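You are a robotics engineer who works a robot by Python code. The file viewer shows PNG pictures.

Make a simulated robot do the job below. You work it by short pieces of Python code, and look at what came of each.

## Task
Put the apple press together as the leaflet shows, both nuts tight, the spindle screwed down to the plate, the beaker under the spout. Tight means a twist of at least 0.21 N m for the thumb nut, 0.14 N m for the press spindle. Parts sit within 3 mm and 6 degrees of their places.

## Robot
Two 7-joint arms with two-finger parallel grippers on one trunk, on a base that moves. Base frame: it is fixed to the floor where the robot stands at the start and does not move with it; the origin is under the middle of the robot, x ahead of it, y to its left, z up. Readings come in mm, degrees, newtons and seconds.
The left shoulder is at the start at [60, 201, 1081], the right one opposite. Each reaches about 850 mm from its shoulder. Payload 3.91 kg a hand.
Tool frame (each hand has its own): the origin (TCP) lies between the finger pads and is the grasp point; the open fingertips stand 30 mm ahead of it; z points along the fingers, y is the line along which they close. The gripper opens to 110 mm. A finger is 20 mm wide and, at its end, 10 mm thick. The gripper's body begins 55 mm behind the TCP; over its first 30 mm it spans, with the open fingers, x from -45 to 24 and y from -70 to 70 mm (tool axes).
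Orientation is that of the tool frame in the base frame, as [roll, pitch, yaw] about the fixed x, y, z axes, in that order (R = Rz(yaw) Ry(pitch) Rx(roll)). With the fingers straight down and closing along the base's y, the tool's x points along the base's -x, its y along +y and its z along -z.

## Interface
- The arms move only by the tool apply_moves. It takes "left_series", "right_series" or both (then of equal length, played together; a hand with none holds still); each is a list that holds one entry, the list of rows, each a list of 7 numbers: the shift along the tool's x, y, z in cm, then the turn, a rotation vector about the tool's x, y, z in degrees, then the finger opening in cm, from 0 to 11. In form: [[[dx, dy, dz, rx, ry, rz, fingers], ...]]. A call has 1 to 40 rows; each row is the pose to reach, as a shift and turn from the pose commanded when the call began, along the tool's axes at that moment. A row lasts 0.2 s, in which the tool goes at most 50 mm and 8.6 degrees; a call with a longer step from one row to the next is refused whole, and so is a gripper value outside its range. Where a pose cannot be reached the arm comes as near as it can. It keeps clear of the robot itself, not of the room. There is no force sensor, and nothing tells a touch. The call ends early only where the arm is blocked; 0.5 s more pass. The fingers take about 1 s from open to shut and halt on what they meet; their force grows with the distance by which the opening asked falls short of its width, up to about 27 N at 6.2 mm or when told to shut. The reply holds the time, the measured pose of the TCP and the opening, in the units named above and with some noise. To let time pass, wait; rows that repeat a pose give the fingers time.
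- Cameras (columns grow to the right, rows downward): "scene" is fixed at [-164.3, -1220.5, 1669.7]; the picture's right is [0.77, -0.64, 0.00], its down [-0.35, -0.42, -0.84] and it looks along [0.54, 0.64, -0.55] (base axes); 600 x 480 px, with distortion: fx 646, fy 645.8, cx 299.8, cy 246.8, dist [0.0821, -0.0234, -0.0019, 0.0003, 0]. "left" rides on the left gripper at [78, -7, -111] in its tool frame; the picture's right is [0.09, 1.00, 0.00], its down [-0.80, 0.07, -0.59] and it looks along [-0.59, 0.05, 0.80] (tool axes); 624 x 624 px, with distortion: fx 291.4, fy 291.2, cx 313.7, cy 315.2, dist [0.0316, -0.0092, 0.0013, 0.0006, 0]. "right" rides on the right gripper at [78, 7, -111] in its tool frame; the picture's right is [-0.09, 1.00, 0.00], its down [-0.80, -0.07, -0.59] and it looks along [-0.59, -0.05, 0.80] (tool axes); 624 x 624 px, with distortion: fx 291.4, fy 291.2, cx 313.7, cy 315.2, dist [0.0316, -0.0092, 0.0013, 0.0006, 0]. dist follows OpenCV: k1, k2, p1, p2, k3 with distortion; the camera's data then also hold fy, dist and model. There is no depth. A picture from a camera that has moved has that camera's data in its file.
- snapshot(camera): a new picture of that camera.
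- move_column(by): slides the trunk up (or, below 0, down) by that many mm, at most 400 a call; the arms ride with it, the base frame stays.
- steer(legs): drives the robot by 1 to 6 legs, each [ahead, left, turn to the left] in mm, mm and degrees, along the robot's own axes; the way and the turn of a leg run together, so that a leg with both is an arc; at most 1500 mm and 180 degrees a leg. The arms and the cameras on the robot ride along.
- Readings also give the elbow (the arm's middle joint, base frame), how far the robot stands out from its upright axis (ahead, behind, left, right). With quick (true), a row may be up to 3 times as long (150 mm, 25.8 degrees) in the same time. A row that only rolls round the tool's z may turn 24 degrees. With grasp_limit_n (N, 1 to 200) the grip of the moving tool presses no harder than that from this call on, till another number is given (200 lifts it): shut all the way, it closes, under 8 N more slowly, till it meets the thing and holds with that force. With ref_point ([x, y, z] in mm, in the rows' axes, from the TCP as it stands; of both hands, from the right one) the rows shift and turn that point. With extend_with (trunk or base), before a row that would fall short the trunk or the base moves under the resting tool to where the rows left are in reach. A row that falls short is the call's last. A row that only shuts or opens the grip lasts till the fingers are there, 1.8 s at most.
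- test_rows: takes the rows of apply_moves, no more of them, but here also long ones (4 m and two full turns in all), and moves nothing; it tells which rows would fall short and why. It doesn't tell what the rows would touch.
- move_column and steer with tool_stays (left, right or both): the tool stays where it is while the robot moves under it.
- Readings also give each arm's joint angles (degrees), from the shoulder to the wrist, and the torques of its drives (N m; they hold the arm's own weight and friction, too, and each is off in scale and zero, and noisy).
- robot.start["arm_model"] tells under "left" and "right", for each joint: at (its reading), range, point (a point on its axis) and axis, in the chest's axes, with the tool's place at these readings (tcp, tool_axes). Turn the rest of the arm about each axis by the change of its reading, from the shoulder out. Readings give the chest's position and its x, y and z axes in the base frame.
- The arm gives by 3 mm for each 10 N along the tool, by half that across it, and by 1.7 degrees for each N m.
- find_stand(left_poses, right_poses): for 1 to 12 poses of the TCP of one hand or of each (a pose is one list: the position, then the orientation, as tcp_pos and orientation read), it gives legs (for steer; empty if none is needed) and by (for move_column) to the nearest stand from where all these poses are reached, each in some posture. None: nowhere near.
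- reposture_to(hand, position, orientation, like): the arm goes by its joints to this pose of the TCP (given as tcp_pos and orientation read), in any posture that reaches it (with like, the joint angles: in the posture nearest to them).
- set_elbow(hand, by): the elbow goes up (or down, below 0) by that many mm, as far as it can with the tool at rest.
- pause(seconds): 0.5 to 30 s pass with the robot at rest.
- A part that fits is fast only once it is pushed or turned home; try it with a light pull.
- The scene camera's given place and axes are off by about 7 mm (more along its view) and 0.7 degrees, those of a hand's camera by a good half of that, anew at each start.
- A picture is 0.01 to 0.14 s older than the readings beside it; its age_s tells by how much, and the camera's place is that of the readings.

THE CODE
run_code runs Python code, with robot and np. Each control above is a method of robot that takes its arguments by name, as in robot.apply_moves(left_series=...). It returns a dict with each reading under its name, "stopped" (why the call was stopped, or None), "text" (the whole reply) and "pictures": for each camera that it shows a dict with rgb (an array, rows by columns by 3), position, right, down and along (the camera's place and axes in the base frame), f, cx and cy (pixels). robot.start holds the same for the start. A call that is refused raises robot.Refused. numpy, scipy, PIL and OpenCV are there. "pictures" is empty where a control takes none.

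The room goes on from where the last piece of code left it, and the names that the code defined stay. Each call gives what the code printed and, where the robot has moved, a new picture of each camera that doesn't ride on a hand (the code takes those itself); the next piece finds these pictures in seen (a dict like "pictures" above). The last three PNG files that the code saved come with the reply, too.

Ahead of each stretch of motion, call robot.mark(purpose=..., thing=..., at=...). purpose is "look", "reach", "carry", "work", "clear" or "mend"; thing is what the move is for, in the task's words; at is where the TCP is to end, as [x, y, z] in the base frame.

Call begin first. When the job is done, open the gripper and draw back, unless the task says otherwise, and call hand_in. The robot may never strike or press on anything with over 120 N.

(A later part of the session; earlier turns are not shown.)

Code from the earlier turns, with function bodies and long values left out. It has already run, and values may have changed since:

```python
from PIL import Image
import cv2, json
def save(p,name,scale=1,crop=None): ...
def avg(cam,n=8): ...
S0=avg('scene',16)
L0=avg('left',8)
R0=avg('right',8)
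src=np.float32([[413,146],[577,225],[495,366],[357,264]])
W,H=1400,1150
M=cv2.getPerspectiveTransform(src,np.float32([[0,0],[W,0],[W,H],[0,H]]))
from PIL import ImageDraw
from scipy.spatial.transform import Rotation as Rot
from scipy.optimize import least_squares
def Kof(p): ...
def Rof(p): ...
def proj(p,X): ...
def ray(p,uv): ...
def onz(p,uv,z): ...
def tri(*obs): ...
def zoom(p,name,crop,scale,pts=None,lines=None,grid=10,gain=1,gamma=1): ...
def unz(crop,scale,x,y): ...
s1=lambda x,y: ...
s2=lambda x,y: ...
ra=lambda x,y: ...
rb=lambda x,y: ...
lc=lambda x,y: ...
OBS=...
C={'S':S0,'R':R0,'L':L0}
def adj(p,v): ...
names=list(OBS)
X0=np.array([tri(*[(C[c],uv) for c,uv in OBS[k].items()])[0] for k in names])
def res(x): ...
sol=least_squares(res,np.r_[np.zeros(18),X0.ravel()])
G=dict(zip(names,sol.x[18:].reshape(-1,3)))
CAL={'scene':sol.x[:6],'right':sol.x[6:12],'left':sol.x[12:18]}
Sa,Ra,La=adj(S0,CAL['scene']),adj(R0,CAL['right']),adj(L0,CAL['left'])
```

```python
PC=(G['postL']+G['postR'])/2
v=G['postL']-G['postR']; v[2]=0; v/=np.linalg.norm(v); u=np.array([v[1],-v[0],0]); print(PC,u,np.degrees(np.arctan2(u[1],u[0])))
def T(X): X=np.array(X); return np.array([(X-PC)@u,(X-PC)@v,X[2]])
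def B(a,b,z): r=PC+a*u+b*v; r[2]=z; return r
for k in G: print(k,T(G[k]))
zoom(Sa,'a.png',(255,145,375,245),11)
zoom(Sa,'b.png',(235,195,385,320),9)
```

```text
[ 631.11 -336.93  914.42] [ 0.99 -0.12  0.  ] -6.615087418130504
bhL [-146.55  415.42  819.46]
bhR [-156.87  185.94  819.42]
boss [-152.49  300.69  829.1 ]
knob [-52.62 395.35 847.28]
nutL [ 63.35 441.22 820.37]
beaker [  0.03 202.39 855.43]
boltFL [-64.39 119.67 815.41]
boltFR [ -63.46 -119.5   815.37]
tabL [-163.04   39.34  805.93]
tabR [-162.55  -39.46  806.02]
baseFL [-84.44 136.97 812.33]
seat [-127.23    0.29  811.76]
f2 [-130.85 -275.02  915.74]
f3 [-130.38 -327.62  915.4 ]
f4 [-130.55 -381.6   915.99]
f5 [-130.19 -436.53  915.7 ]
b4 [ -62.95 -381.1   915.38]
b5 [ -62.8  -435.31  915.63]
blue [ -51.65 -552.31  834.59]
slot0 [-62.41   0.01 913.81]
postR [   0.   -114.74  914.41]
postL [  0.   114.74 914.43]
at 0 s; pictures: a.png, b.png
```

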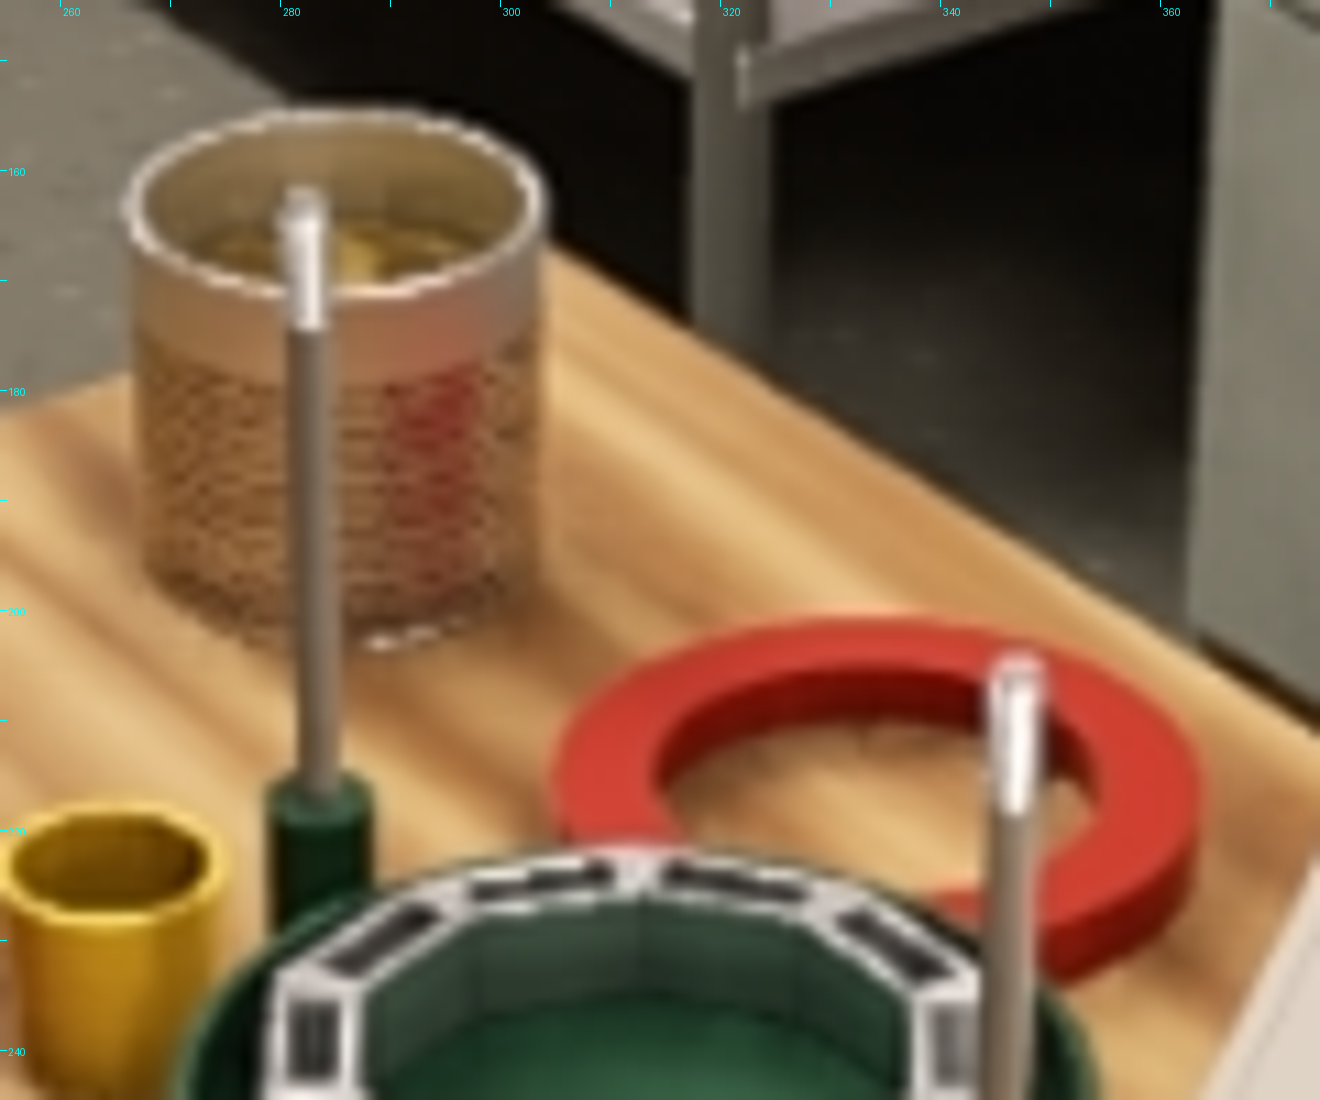

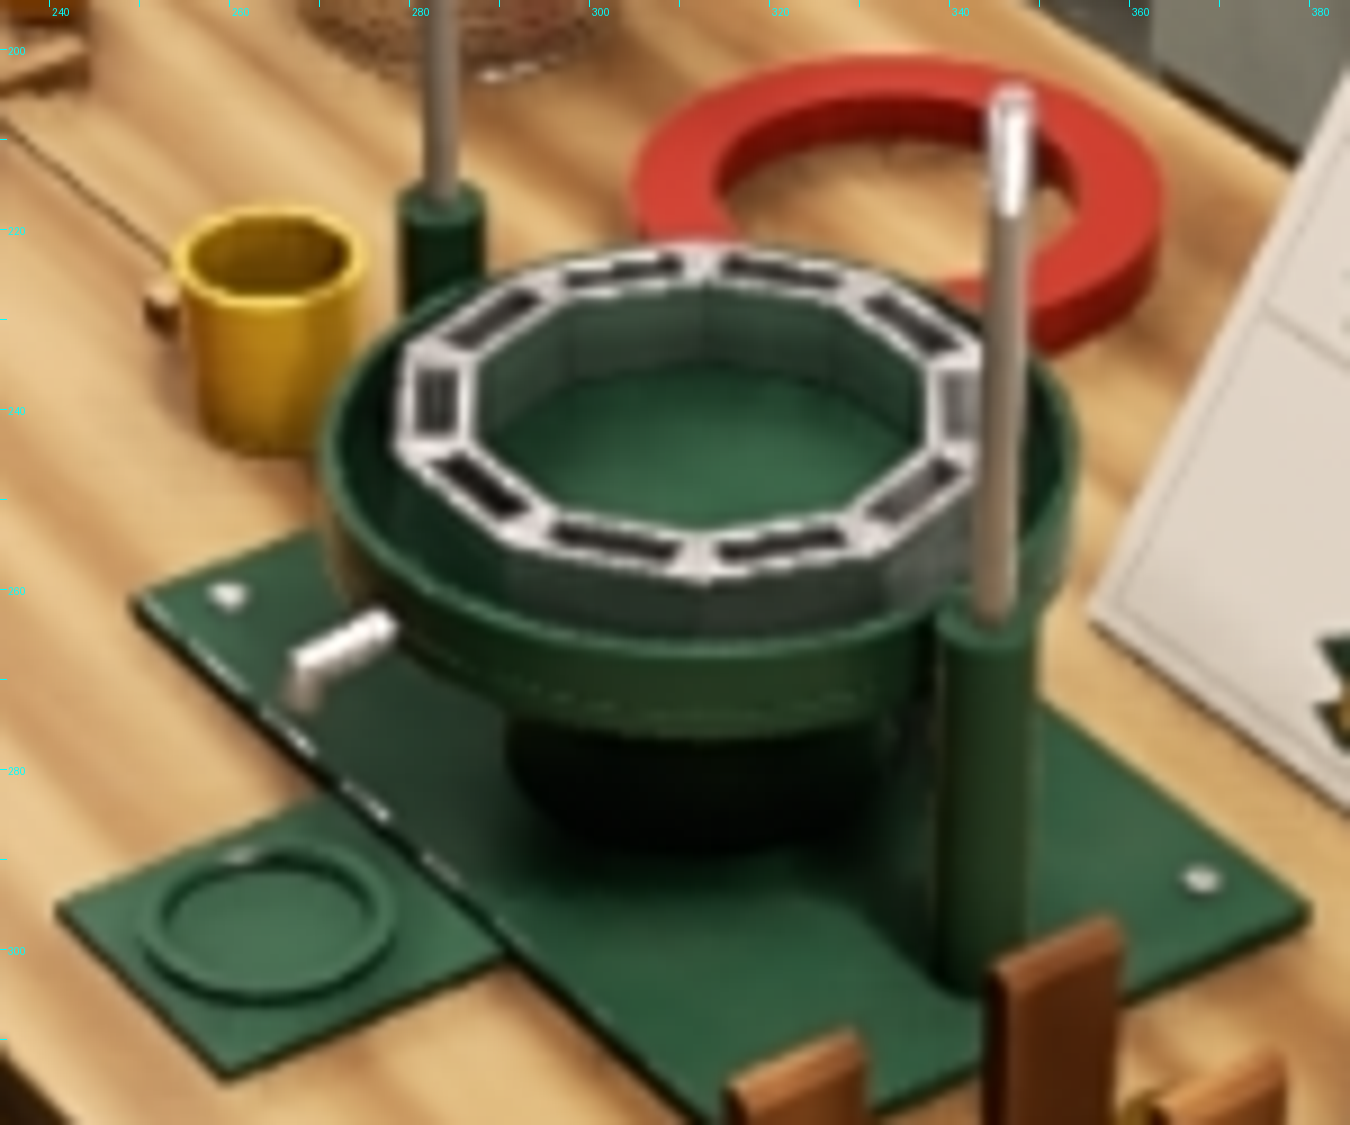

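```python
za=lambda x,y:unz((255,145),11,x,y); zb=lambda x,y:unz((235,195),9,x,y)
def circ(c,r,n=72): 
    t=np.linspace(0,2*np.pi,n+1); return np.array(c)+np.c_[r*np.cos(t),r*np.sin(t),0*t]
def fitc(P):
    A=np.c_[2*P[:,:2],np.ones(len(P))]; s=np.linalg.lstsq(A,(P[:,:2]**2).sum(1),rcond=None)[0]
    r=np.sqrt(s[2]+s[0]**2+s[1]**2); return np.array([s[0],s[1],P[:,2].mean()]),r
def vertz(p,uv,xy):
    d=ray(p,uv)[0]; t=(np.array(xy[:2])-p['position'][:2])@d[:2]/(d[:2]@d[:2]); return p['position']+t*d
ZT=803
c,r=fitc(onz(Sa,[za(140,572),za(200,620),za(380,646),za(470,622),za(530,580)],ZT)); print('bag bottom',T(c),r)
for z in (880,890,900):
    c,r=fitc(onz(Sa,[za(124,205),za(335,108),za(547,205),za(335,300),za(190,135),za(480,275)],z)); print('bag top',T(c),r)
for z in (819,823):
    c,r=fitc(onz(Sa,[za(551,780),za(870,617),za(1203,790),za(1050,932),za(650,670),za(1100,670)],z)); print('hoop',T(c),r)
    c,r=fitc(onz(Sa,[za(655,780),za(870,667),za(1098,790),za(950,888),za(740,690)],z)); print('hoop in',T(c),r)
print('hoop thick',vertz(Sa,za(1060,982),onz(Sa,za(1060,929),823)), vertz(Sa,za(870,722),onz(Sa,za(870,667),823)))
print('post tops',T(vertz(Sa,za(1018,665),G['postR'])),T(vertz(Sa,za(302,197),G['postL'])),T(vertz(Sa,za(1014,805),G['postR'])))
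sl=[(483,482),(615,543),(781,544),(914,492),(958,403),(912,325),(779,272),(622,270),(493,319),(436,400)]
P=onz(Sa,[zb(*s) for s in sl],914); print(fitc(P)); print(np.array([T(p) for p in P]))
print('inner corners',np.array([T(p) for p in onz(Sa,[zb(704,281),zb(570,298),zb(477,360),zb(833,298),zb(927,365),zb(700,530)],914)]))
print('floor',vertz(Sa,zb(704,357),onz(Sa,zb(704,281),914)))
print('slot corners',np.array([T(p) for p in onz(Ra,[rb(331,472),rb(407,473),rb(406,491),rb(332,490)],914)]))
c,r=fitc(onz(Sa,[zb(172,258),zb(268,207),zb(366,258),zb(268,308)],855)); print('beaker',T(c),r)
c,r=fitc(onz(Sa,[zb(158,920),zb(268,865),zb(378,915),zb(268,975)],811)); print('seat in',T(c),r)
print('spout',T(tri((Sa,zb(303,662)),(Ra,rb(372,325)))[0]),T(vertz(Sa,zb(303,705),B(-125,0,0))))
for k,(a,b) in {'sl1':((713,100),(690,335)),'sl2':((866,206),(836,446)),'sp':((1110,455),(1081,636))}.items():
    q=onz(Sa,s2(*b),ZT+30); print(k,T(q),T(vertz(Sa,s2(*a),q)))
print('block',vertz(Sa,s2(1100,735),onz(Sa,s2(1097,798),ZT)),'rack',vertz(Sa,s2(663,1078),onz(Sa,s2(660,1118),ZT+2)))
print('stave',T(onz(Sa,s2(634,765),913)),T(onz(Sa,s2(722,718),913)))
print('nutR',T(onz(Ra,ra(1063,570),820)))
c,r=fitc(onz(Ra,[ra(1027,568),ra(1063,537),ra(1101,568),ra(1065,600)],820)); print('nut',T(c),r)
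c,r=fitc(onz(Sa,[s2(1021,457),s2(1108,405),s2(1198,465),s2(1112,515)],895)); print('spknob',T(c),r)
for nm,p in {'leaf':[(357,264),(495,366)],'edge':[(145,218),(390,473)]}.items(): print(nm,[T(q) for q in onz(Sa,p,ZT)])
print('legs',T(onz(Sa,(191,430),0)),T(onz(Ra,(445,163),0)),T(onz(Ra,(213,158),0)),T(onz(La,(341,173),0)))
print('base front',onz(Ra,(400,77),300),onz(Ra,(400,77),200))
```

```text
bag bottom [174.53 376.98 803.  ] 51.40495620076753
bag top [197.57 411.46 880.  ] 54.908166699477576
bag top [186.3  393.89 890.  ] 54.21014010408228
bag top [175.04 376.33 900.  ] 53.51211350867577
hoop [200.48 183.31 819.  ] 77.17290904737158
hoop in [200.87 184.64 819.  ] 52.60136261362824
hoop [196.28 177.87 823.  ] 76.80872268647798
hoop in [196.67 179.19 823.  ] 52.35313173747593
hoop thick [ 831.61 -259.3   808.85] [ 882.45 -142.37  807.74]
post tops [   0.59 -115.22 1051.69] [  -0.51  115.06 1051.94] [   0.84 -115.42 1023.15]
(array([ 630.68, -337.59,  914.  ]), np.float64(63.86280150428862))
[[-62.89  -0.55 914.  ]
 [-51.89 -39.81 914.  ]
 [-20.31 -62.14 914.  ]
 [ 18.46 -62.06 914.  ]
 [ 50.81 -36.67 914.  ]
 [ 63.31  -1.53 914.  ]
 [ 51.18  37.74 914.  ]
 [ 19.38  60.95 914.  ]
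 [-20.2   59.75 914.  ]
 [-52.25  36.29 914.  ]]
inner corners [[ 33.21  44.88 914.  ]
 [  1.08  57.18 914.  ]
 [-34.01  45.96 914.  ]
 [ 54.88  19.92 914.  ]
 [ 55.11 -18.55 914.  ]
 [-32.43 -46.59 914.  ]]
floor [ 669.38 -296.27  891.62]
slot corners [[-67.09 -16.28 914.  ]
 [-67.41  15.23 914.  ]
 [-57.98  15.76 914.  ]
 [-57.68 -15.28 914.  ]]
beaker [ -0.02 202.08 855.  ] 26.53680957509533
seat in [-126.29    0.27  811.  ] 24.296613310860813
spout [-116.67   -1.27  882.16] [-117.13   -4.66  873.5 ]
sl1 [  61.11 -239.29  833.  ] [  60.7  -238.87  930.58]
sl2 [  61.64 -308.59  833.  ] [  61.24 -308.13  930.6 ]
sp [  61.2  -414.68  833.  ] [  60.55 -413.8   904.92]
block [ 618.42 -782.53  828.21] rack [ 428.57 -780.11  820.97]
stave [-145.05 -436.18  913.  ] [-113.88 -436.32  913.  ]
nutR [  -2.42 -191.87  820.  ]
nut [  -2.91 -191.32  820.  ] 15.532414469937775
spknob [  68.68 -407.57  895.  ] 25.580273352590357
leaf [array([124.88,  -7.11, 803.  ]), array([ 126.51, -422.12,  803.  ])]
edge [array([-200.6 ,  476.81,  803.  ]), array([-196.73, -494.07,  803.  ])]
legs [-167.21  444.73    0.  ] [-162.34  468.61    0.  ] [-158.82 -449.16    0.  ] [-166.39  458.55    0.  ]
base front [ 248.33 -121.26  300.  ] [246.03 -98.55 200.  ]
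at 0 s; pictures: none, as the robot has not moved
```

```python
rs=[robot.snapshot(camera='right') for i in range(12)]
print(rs[0].keys()); print(rs[0]['text'])
for k in ['right_tcp_pos','right_orientation','left_tcp_pos','left_orientation','right_joint torques','right_joint angles','robot x, y, heading','chest position','right_grip_width']:
    if k in rs[0]:
        a=np.array([r[k] for r in rs]); print(k,a.mean(0),a.std(0))
a=np.array([np.r_[r['pictures']['right']['position'],r['pictures']['right']['along']*57.3] for r in rs]); print(a.mean(0),a.std(0))
print(B(-470,0,0))
yaw=180-6.6
Lp=[list(B(123,377,905))+[180,0,yaw],list(B(136,184,835))+[180,0,yaw],list(B(-152,300,835))+[180,0,yaw],list(B(63,441,835))+[180,0,yaw],list(B(0,0,1120))+[180,0,yaw],list(B(-127,0,865))+[180,0,yaw]]
Rp=[list(B(-130,-436,930))+[180,0,yaw],list(B(-130,-222,930))+[180,0,yaw],list(B(61,-414,915))+[180,0,yaw],list(B(0,0,1160))+[180,0,yaw],list(B(62,0,1020))+[180,0,yaw+90],list(B(20,60,1020))+[180,0,yaw-18]]
r=robot.find_stand(left_poses=Lp,right_poses=Rp); print(r['text'])
```

```text
dict_keys(['stopped', 'text', 'taken', 'pictures'])
taken
[ 271.6  -349.6  1299.5    33.85   -2.95  -46.13] [0. 0. 0. 0. 0. 0.]
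[ 164.24 -282.79    0.  ]
legs: [[225.0, -150.0, 0.0]]
by: 0.0
at 0 s; pictures: scene
```

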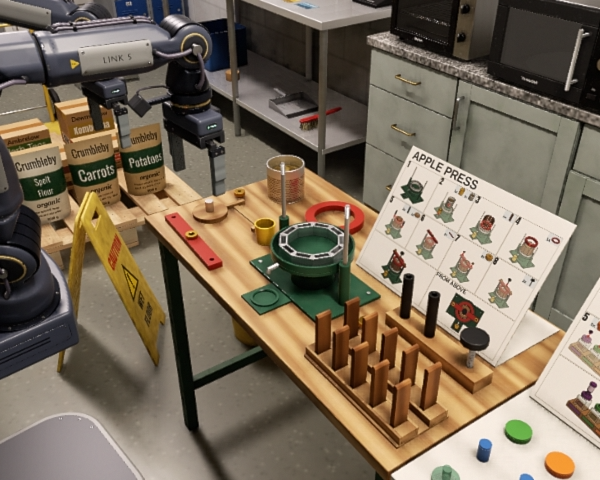

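```python
d=ray(Sa,(77,335))[0]
for y in (-60,-100,-140,-180): print(Sa['position']+d*(y-Sa['position'][1])/d[1])
for z in (600,700,800): print(z,onz(Sa,[(77,335),(0,378),(66,305)],z))
print(tri((Ra,(349,40)),(La,(218,0))))
def Rm(o): return Rot.from_euler('xyz',o,degrees=True).as_matrix()
for h,p in (('left',L0),('right',R0)):
    Rt=Rm(robot.start[h+'_orientation']); print(h,Rt.T@(p['position']-robot.start[h+'_tcp_pos'])); print(np.round(Rof(p)@Rt*1000))
zoom(Sa,'a.png',(0,0,300,480),2.5,grid=20,lines=[[(150,-150,803),(150,150,803)],[(250,-250,803),(250,250,803)],[(0,0,0),(0,0,1100)]])
```

```text
[181.41 -60.   717.72]
[ 169.5 -100.   750.4]
[ 157.58 -140.    783.07]
[ 145.67 -180.    815.75]
600 [[224.34  84.11 600.  ]
 [ 30.14  58.32 600.  ]
 [255.33 217.25 600.  ]]
700 [[187.88 -38.31 700.  ]
 [ 11.88 -61.68 700.  ]
 [215.96  82.35 700.  ]]
800 [[ 151.41 -160.72  800.  ]
 [  -6.38 -181.68  800.  ]
 [ 176.59  -52.55  800.  ]]
(array([ 142.17, -242.04,  197.92]), [array([ 0.7, -6.1]), array([-0.1,  6.9])])
left [  79.18   -5.77 -111.09]
[[  89.  996.   -3.]
 [-801.   69. -594.]
 [-591.   55.  804.]]
right [  78.63    7.32 -111.72]
[[ -86.  996.   -0.]
 [-803.  -70. -592.]
 [-590.  -51.  806.]]
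at 0 s; pictures: a.png
```

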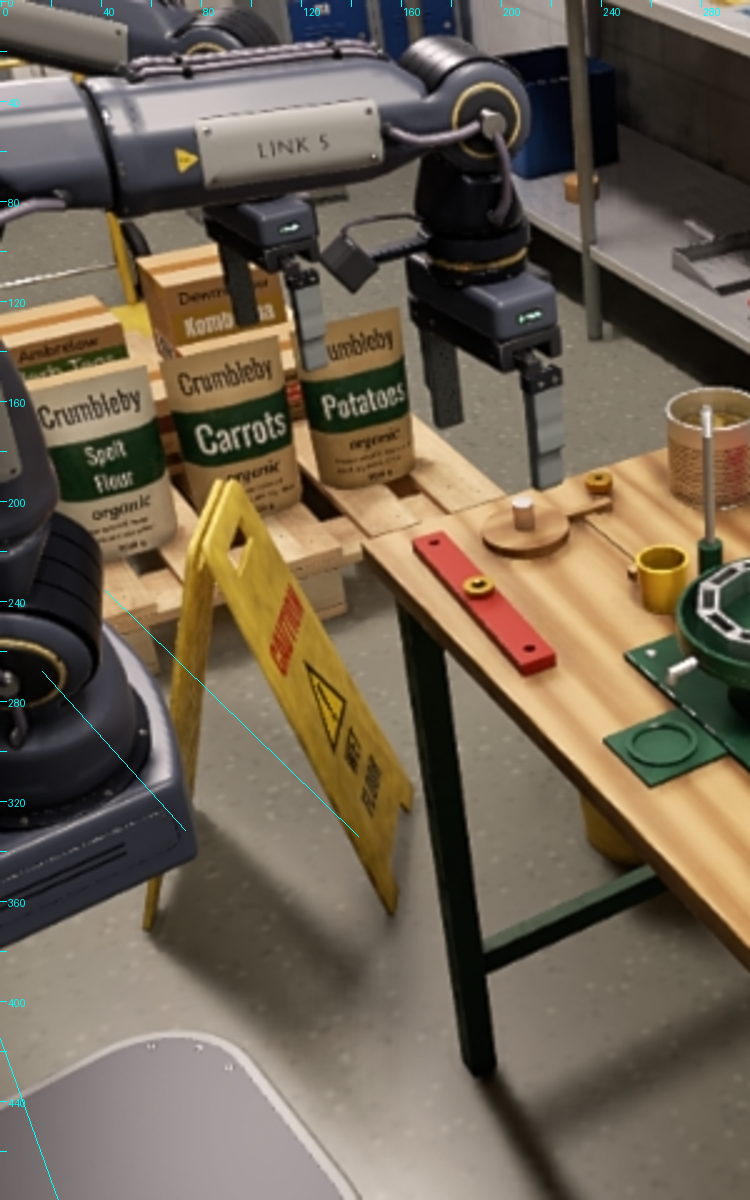

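```python
robot.mark(purpose="reach",thing="apple press",at=[556,-298,1136])
r=robot.steer(legs=[[196,-264,-6.6]])
print(r['text']); print(r['pictures'].keys())
last=r
L1=avg('left',6); R1=avg('right',6)
for h,p in (('left',L1),('right',R1)):
    Rt=Rm(r[h+'_orientation']); print(h,Rt.T@(p['position']-r[h+'_tcp_pos'])); print(np.round(Rof(p)@Rt*1000))
save(L1,'l.png',1.5); save(R1,'r.png',1.5)
```

```text
clock: 2.2
left_tcp_pos: [554.3, -300.5, 1134.6]
left_orientation: [-180.0, 0.0, 173.1]
left_grip_width: 110.0
left_joint angles: [-38.6, 21.5, 0.9, 93.6, -16.1, 78.4, 44.5]
left_joint torques: [-3.83, -8.36, 1.58, -5.33, 0.19, -0.04, 0.08]
left_elbow: [364.3, -63.0, 1400.8]
right_tcp_pos: [483.5, -671.8, 1189.0]
right_orientation: [179.8, 0.1, 173.2]
right_grip_width: 110.0
right_joint angles: [26.2, -3.9, 17.4, 91.8, -18.6, 88.7, -8.9]
right_joint torques: [-1.94, -9.23, 1.59, -5.91, -0.12, -0.09, -0.03]
right_elbow: [182.0, -587.0, 1397.7]
trunk travel left (down, up): [-525.0, 65.0]
robot x, y, heading: [176.1, -278.9, -6.5]
stands out: [428.0, 287.0, 305.0, 426.0]
chest position: [180.5, -278.4, 1081.3]
chest axes: [[0.9931, -0.1172, -0.0006], [0.1172, 0.9931, 0.0001], [0.0006, -0.0002, 1.0]]
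dict_keys([])
left [  80.24   -6.99 -111.2 ]
[[  87.  996.   -1.]
 [-801.   69. -595.]
 [-593.   53.  804.]]
right [  77.77    7.31 -112.51]
[[ -87.  996.    3.]
 [-801.  -69. -594.]
 [-592.  -54.  804.]]
at 2 s; pictures: scene, l.png, r.png
```

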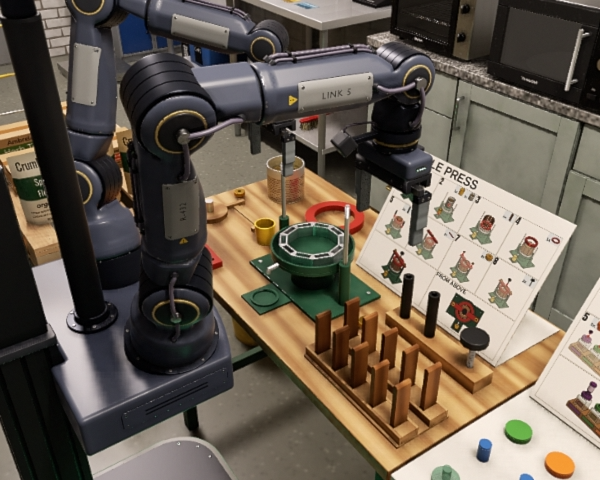

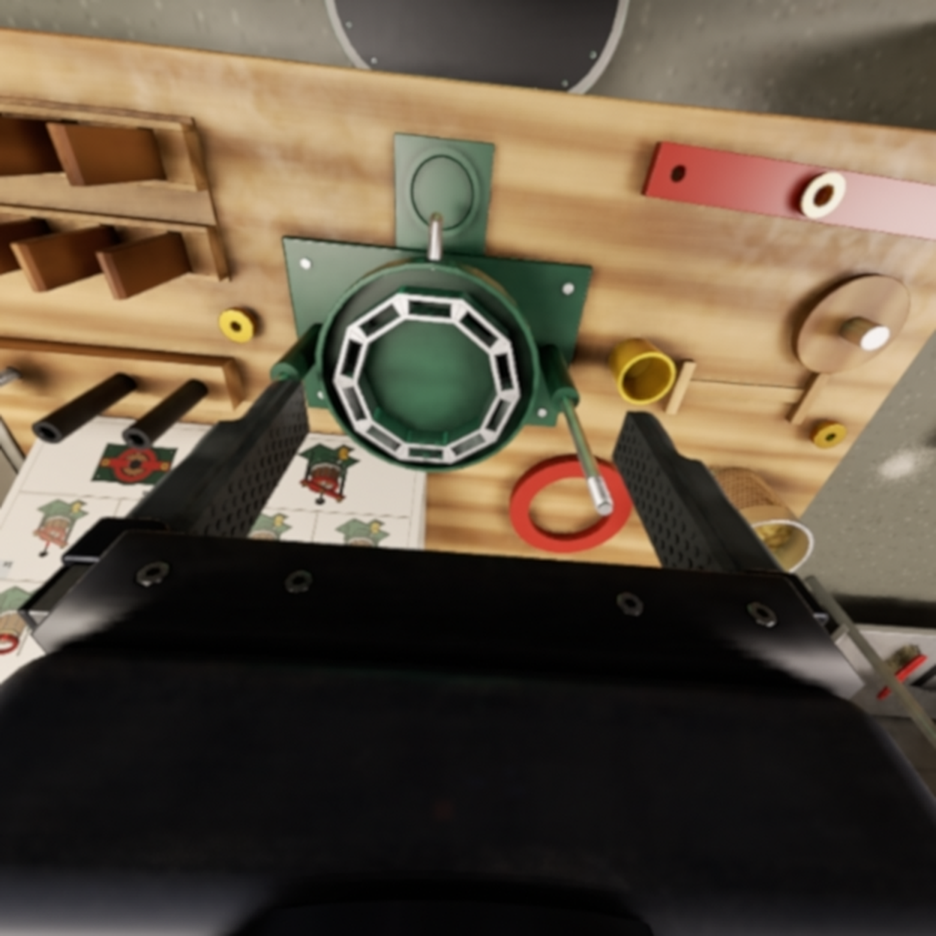

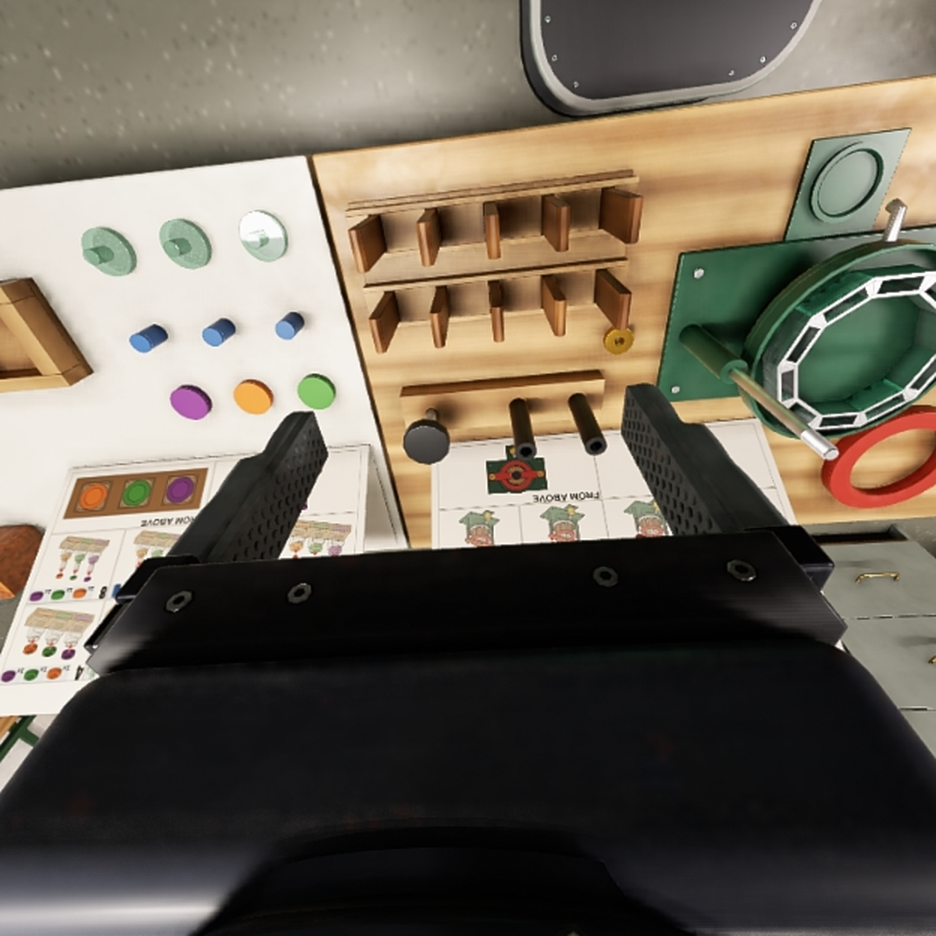

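```python
zoom(L1,'a.png',(180,80,420,350),5)
zoom(L1,'b.png',(390,80,624,390),4)
zoom(R1,'c.png',(220,100,440,340),5)
```

```text
at 2 s; pictures: a.png, b.png, c.png
```

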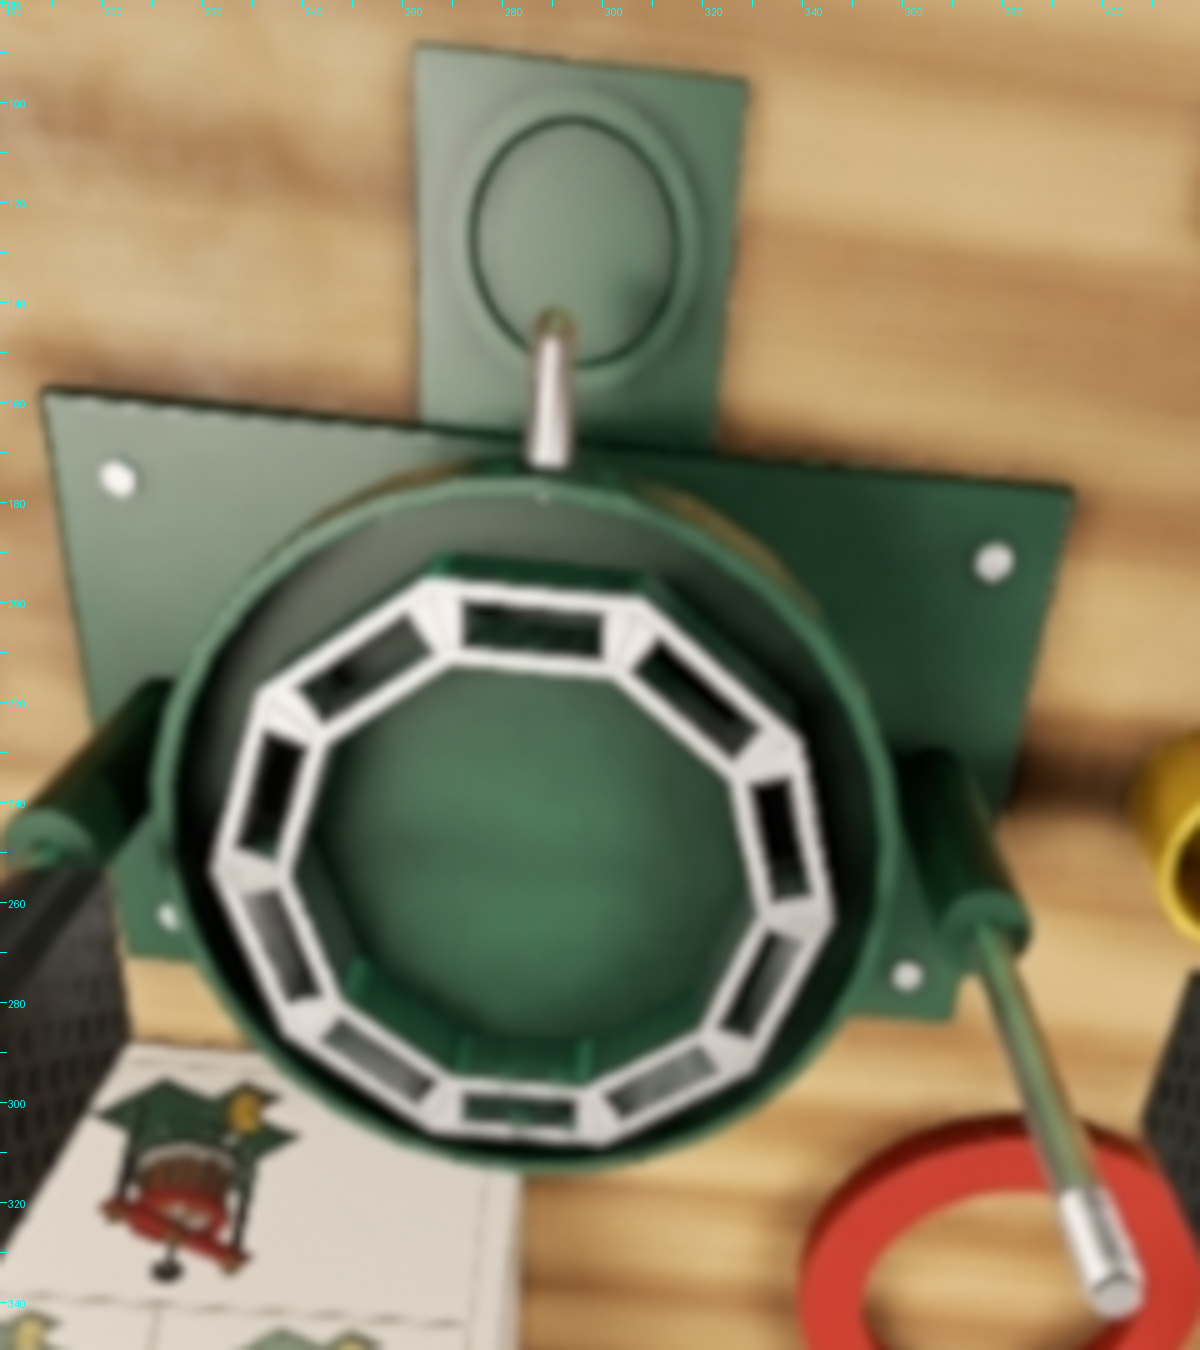

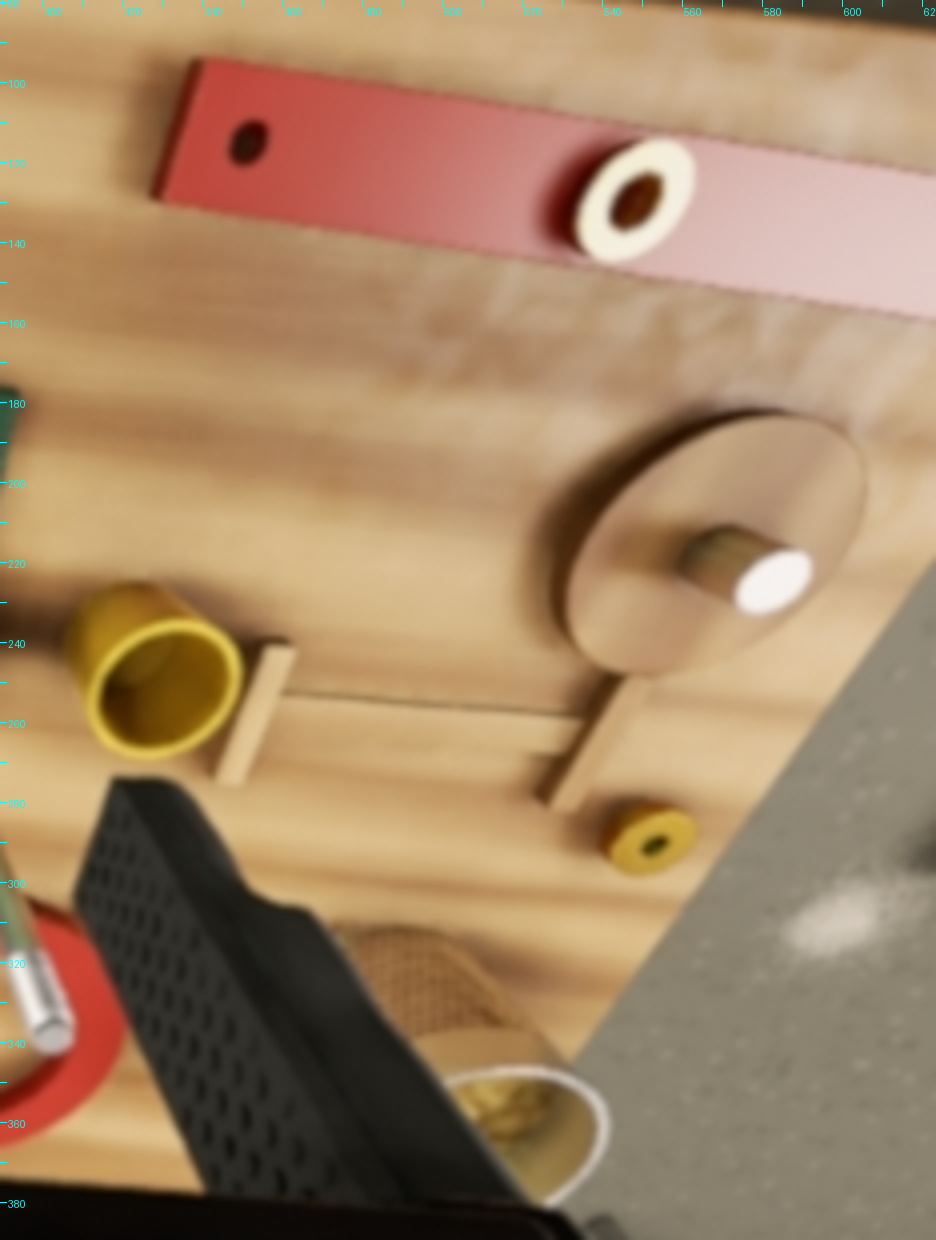

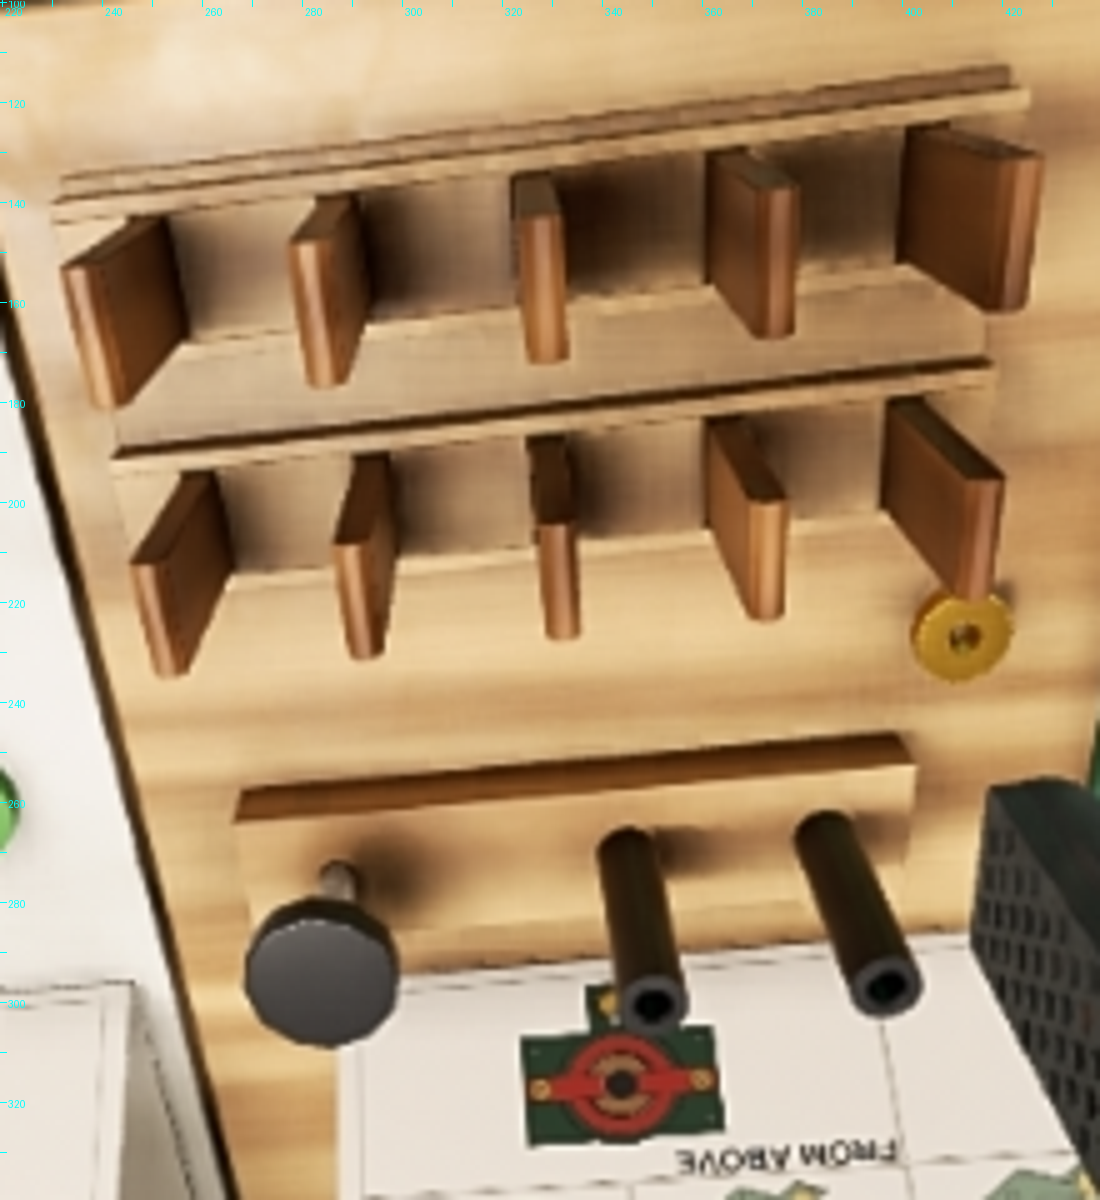

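```python
zoom(R1,'a.png',(420,75,624,345),5)
zoom(L1,'b.png',(0,55,200,330),4.5)
a=zoom(R1,None,(315,290,375,335),14,grid=0).rotate(180); b=zoom(L1,None,(185,285,250,345),10.5,grid=0).rotate(180)
im=Image.new('RGB',(a.width+b.width,a.height)); im.paste(a,(0,0)); im.paste(b,(a.width,0)); im.save('c.png')
```

```text
at 2 s; pictures: a.png, b.png, c.png
```

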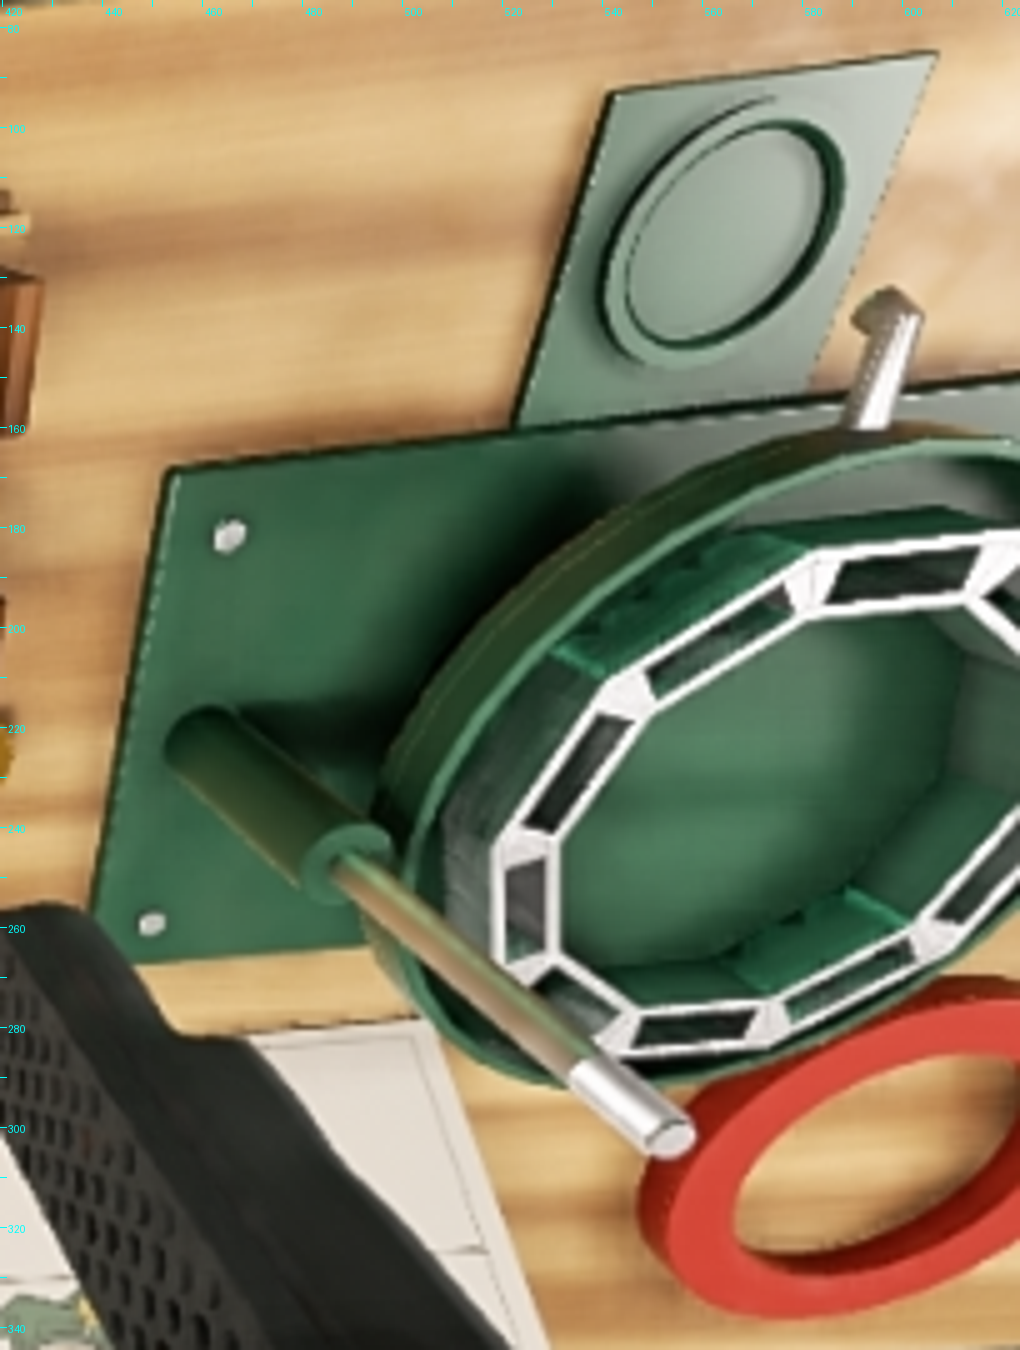

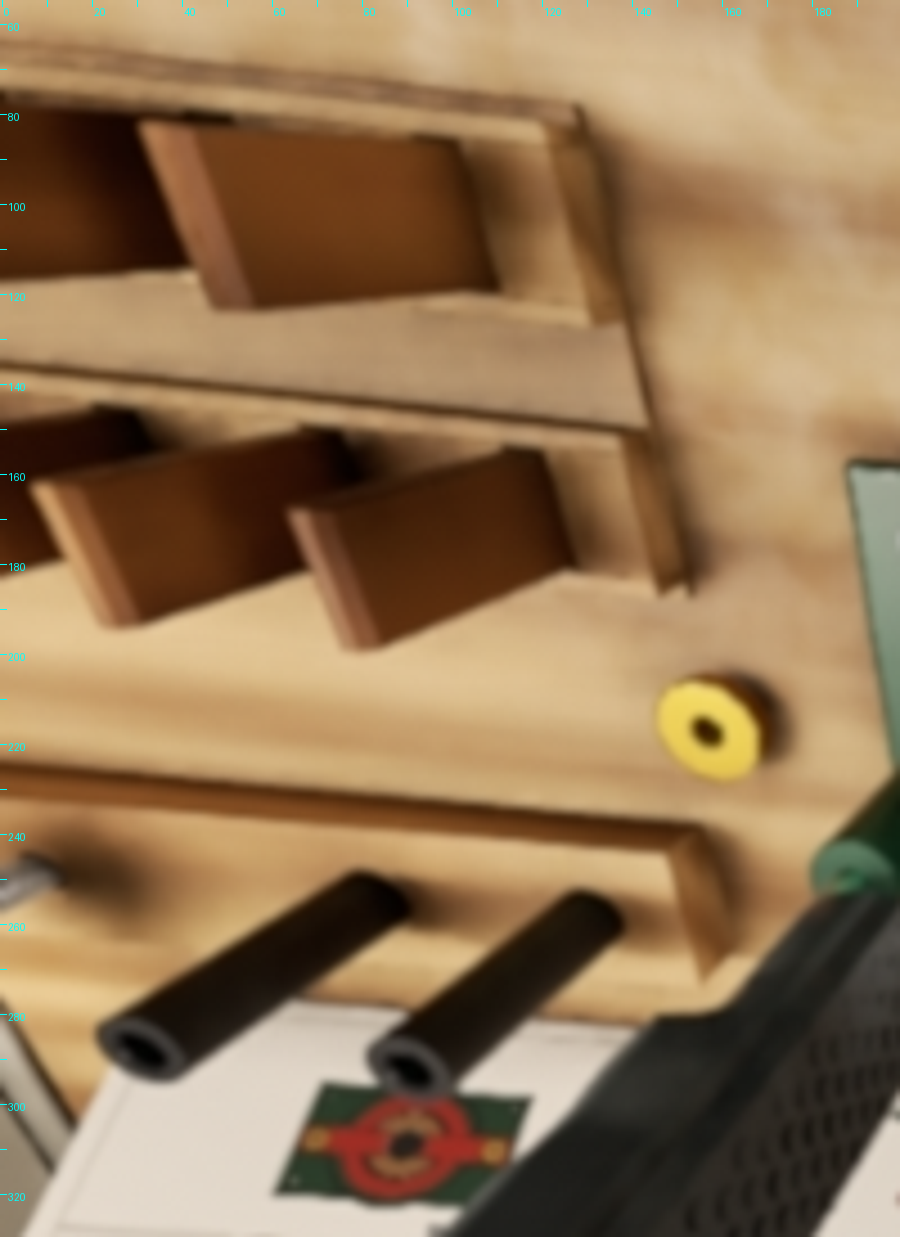

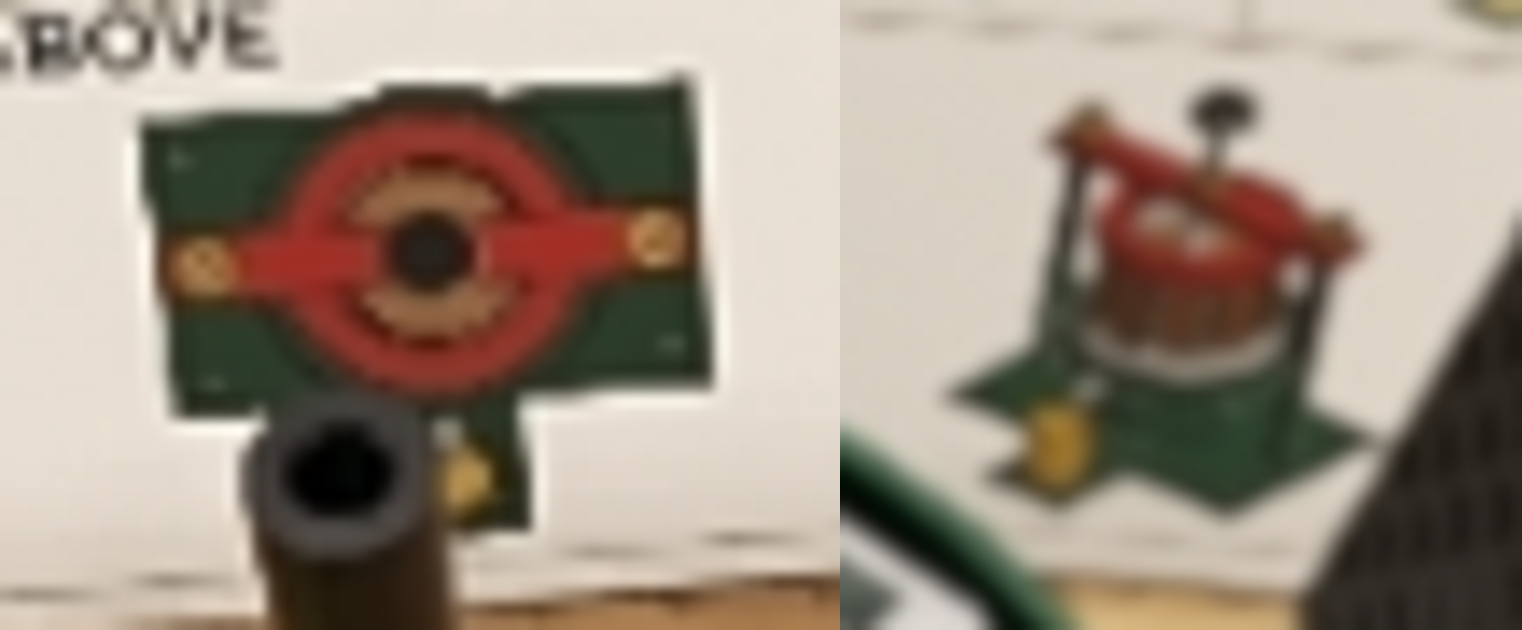

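```python
MOUNT={}
for h,s in (('left',-1),('right',1)):
    t=np.radians(36.5); a=np.radians(5*s)
    Rz=Rot.from_rotvec([0,0,a]).as_matrix()
    Rc=np.array([[0,1,0],[-np.cos(t),0,-np.sin(t)],[-np.sin(t),0,np.cos(t)]])@Rz.T
    MOUNT[h]=(Rz@np.array([78.3,0,-111]),Rc)
print(MOUNT)
def toolpose(p,h):
    m,Rc=MOUNT[h]; Rt=Rof(p).T@Rc; return p['position']-Rt@m,Rt
for p,h in ((L0,'left'),(L1,'left'),(R0,'right'),(R1,'right')):
    P,R=toolpose(p,h); print(P,Rot.from_matrix(R).as_euler('xyz',degrees=True))
ims=[]
for p,h in ((L1,'left'),(R1,'right')):
    P,R=toolpose(p,h)
    pts=[P+R@np.array([x,y,30]) for x in(10,-10) for y in (55,-55)]
    ims.append(zoom(p,None,(170,245,230,315),10,pts=pts,gamma=.7)); ims.append(zoom(p,None,(400,245,460,315),10,pts=pts,gamma=.7))
def tile(ims,name,cols=2):
    w=max(i.width for i in ims); h=max(i.height for i in ims); rows=-(-len(ims)//cols)
    im=Image.new('RGB',(w*cols,h*rows))
    for k,i in enumerate(ims): im.paste(i,(w*(k%cols),h*(k//cols)))
    im.save(name)
tile(ims,'a.png')
```

```text
{'left': (array([  78.  ,   -6.82, -111.  ]), array([[ 0.09,  1.  ,  0.  ],
       [-0.8 ,  0.07, -0.59],
       [-0.59,  0.05,  0.8 ]])), 'right': (array([  78.  ,    6.82, -111.  ]), array([[-0.09,  1.  ,  0.  ],
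       [-0.8 , -0.07, -0.59],
       [-0.59, -0.05,  0.8 ]]))}
[ 374.87   22.05 1135.71] [179.91  -0.08 179.9 ]
[ 552.12 -300.22 1134.84] [179.92   0.02 173.12]
[ 349.36 -356.36 1188.32] [179.86  -0.12 179.84]
[ 483.62 -671.68 1190.45] [179.97   0.04 173.18]
at 2 s; pictures: a.png
```

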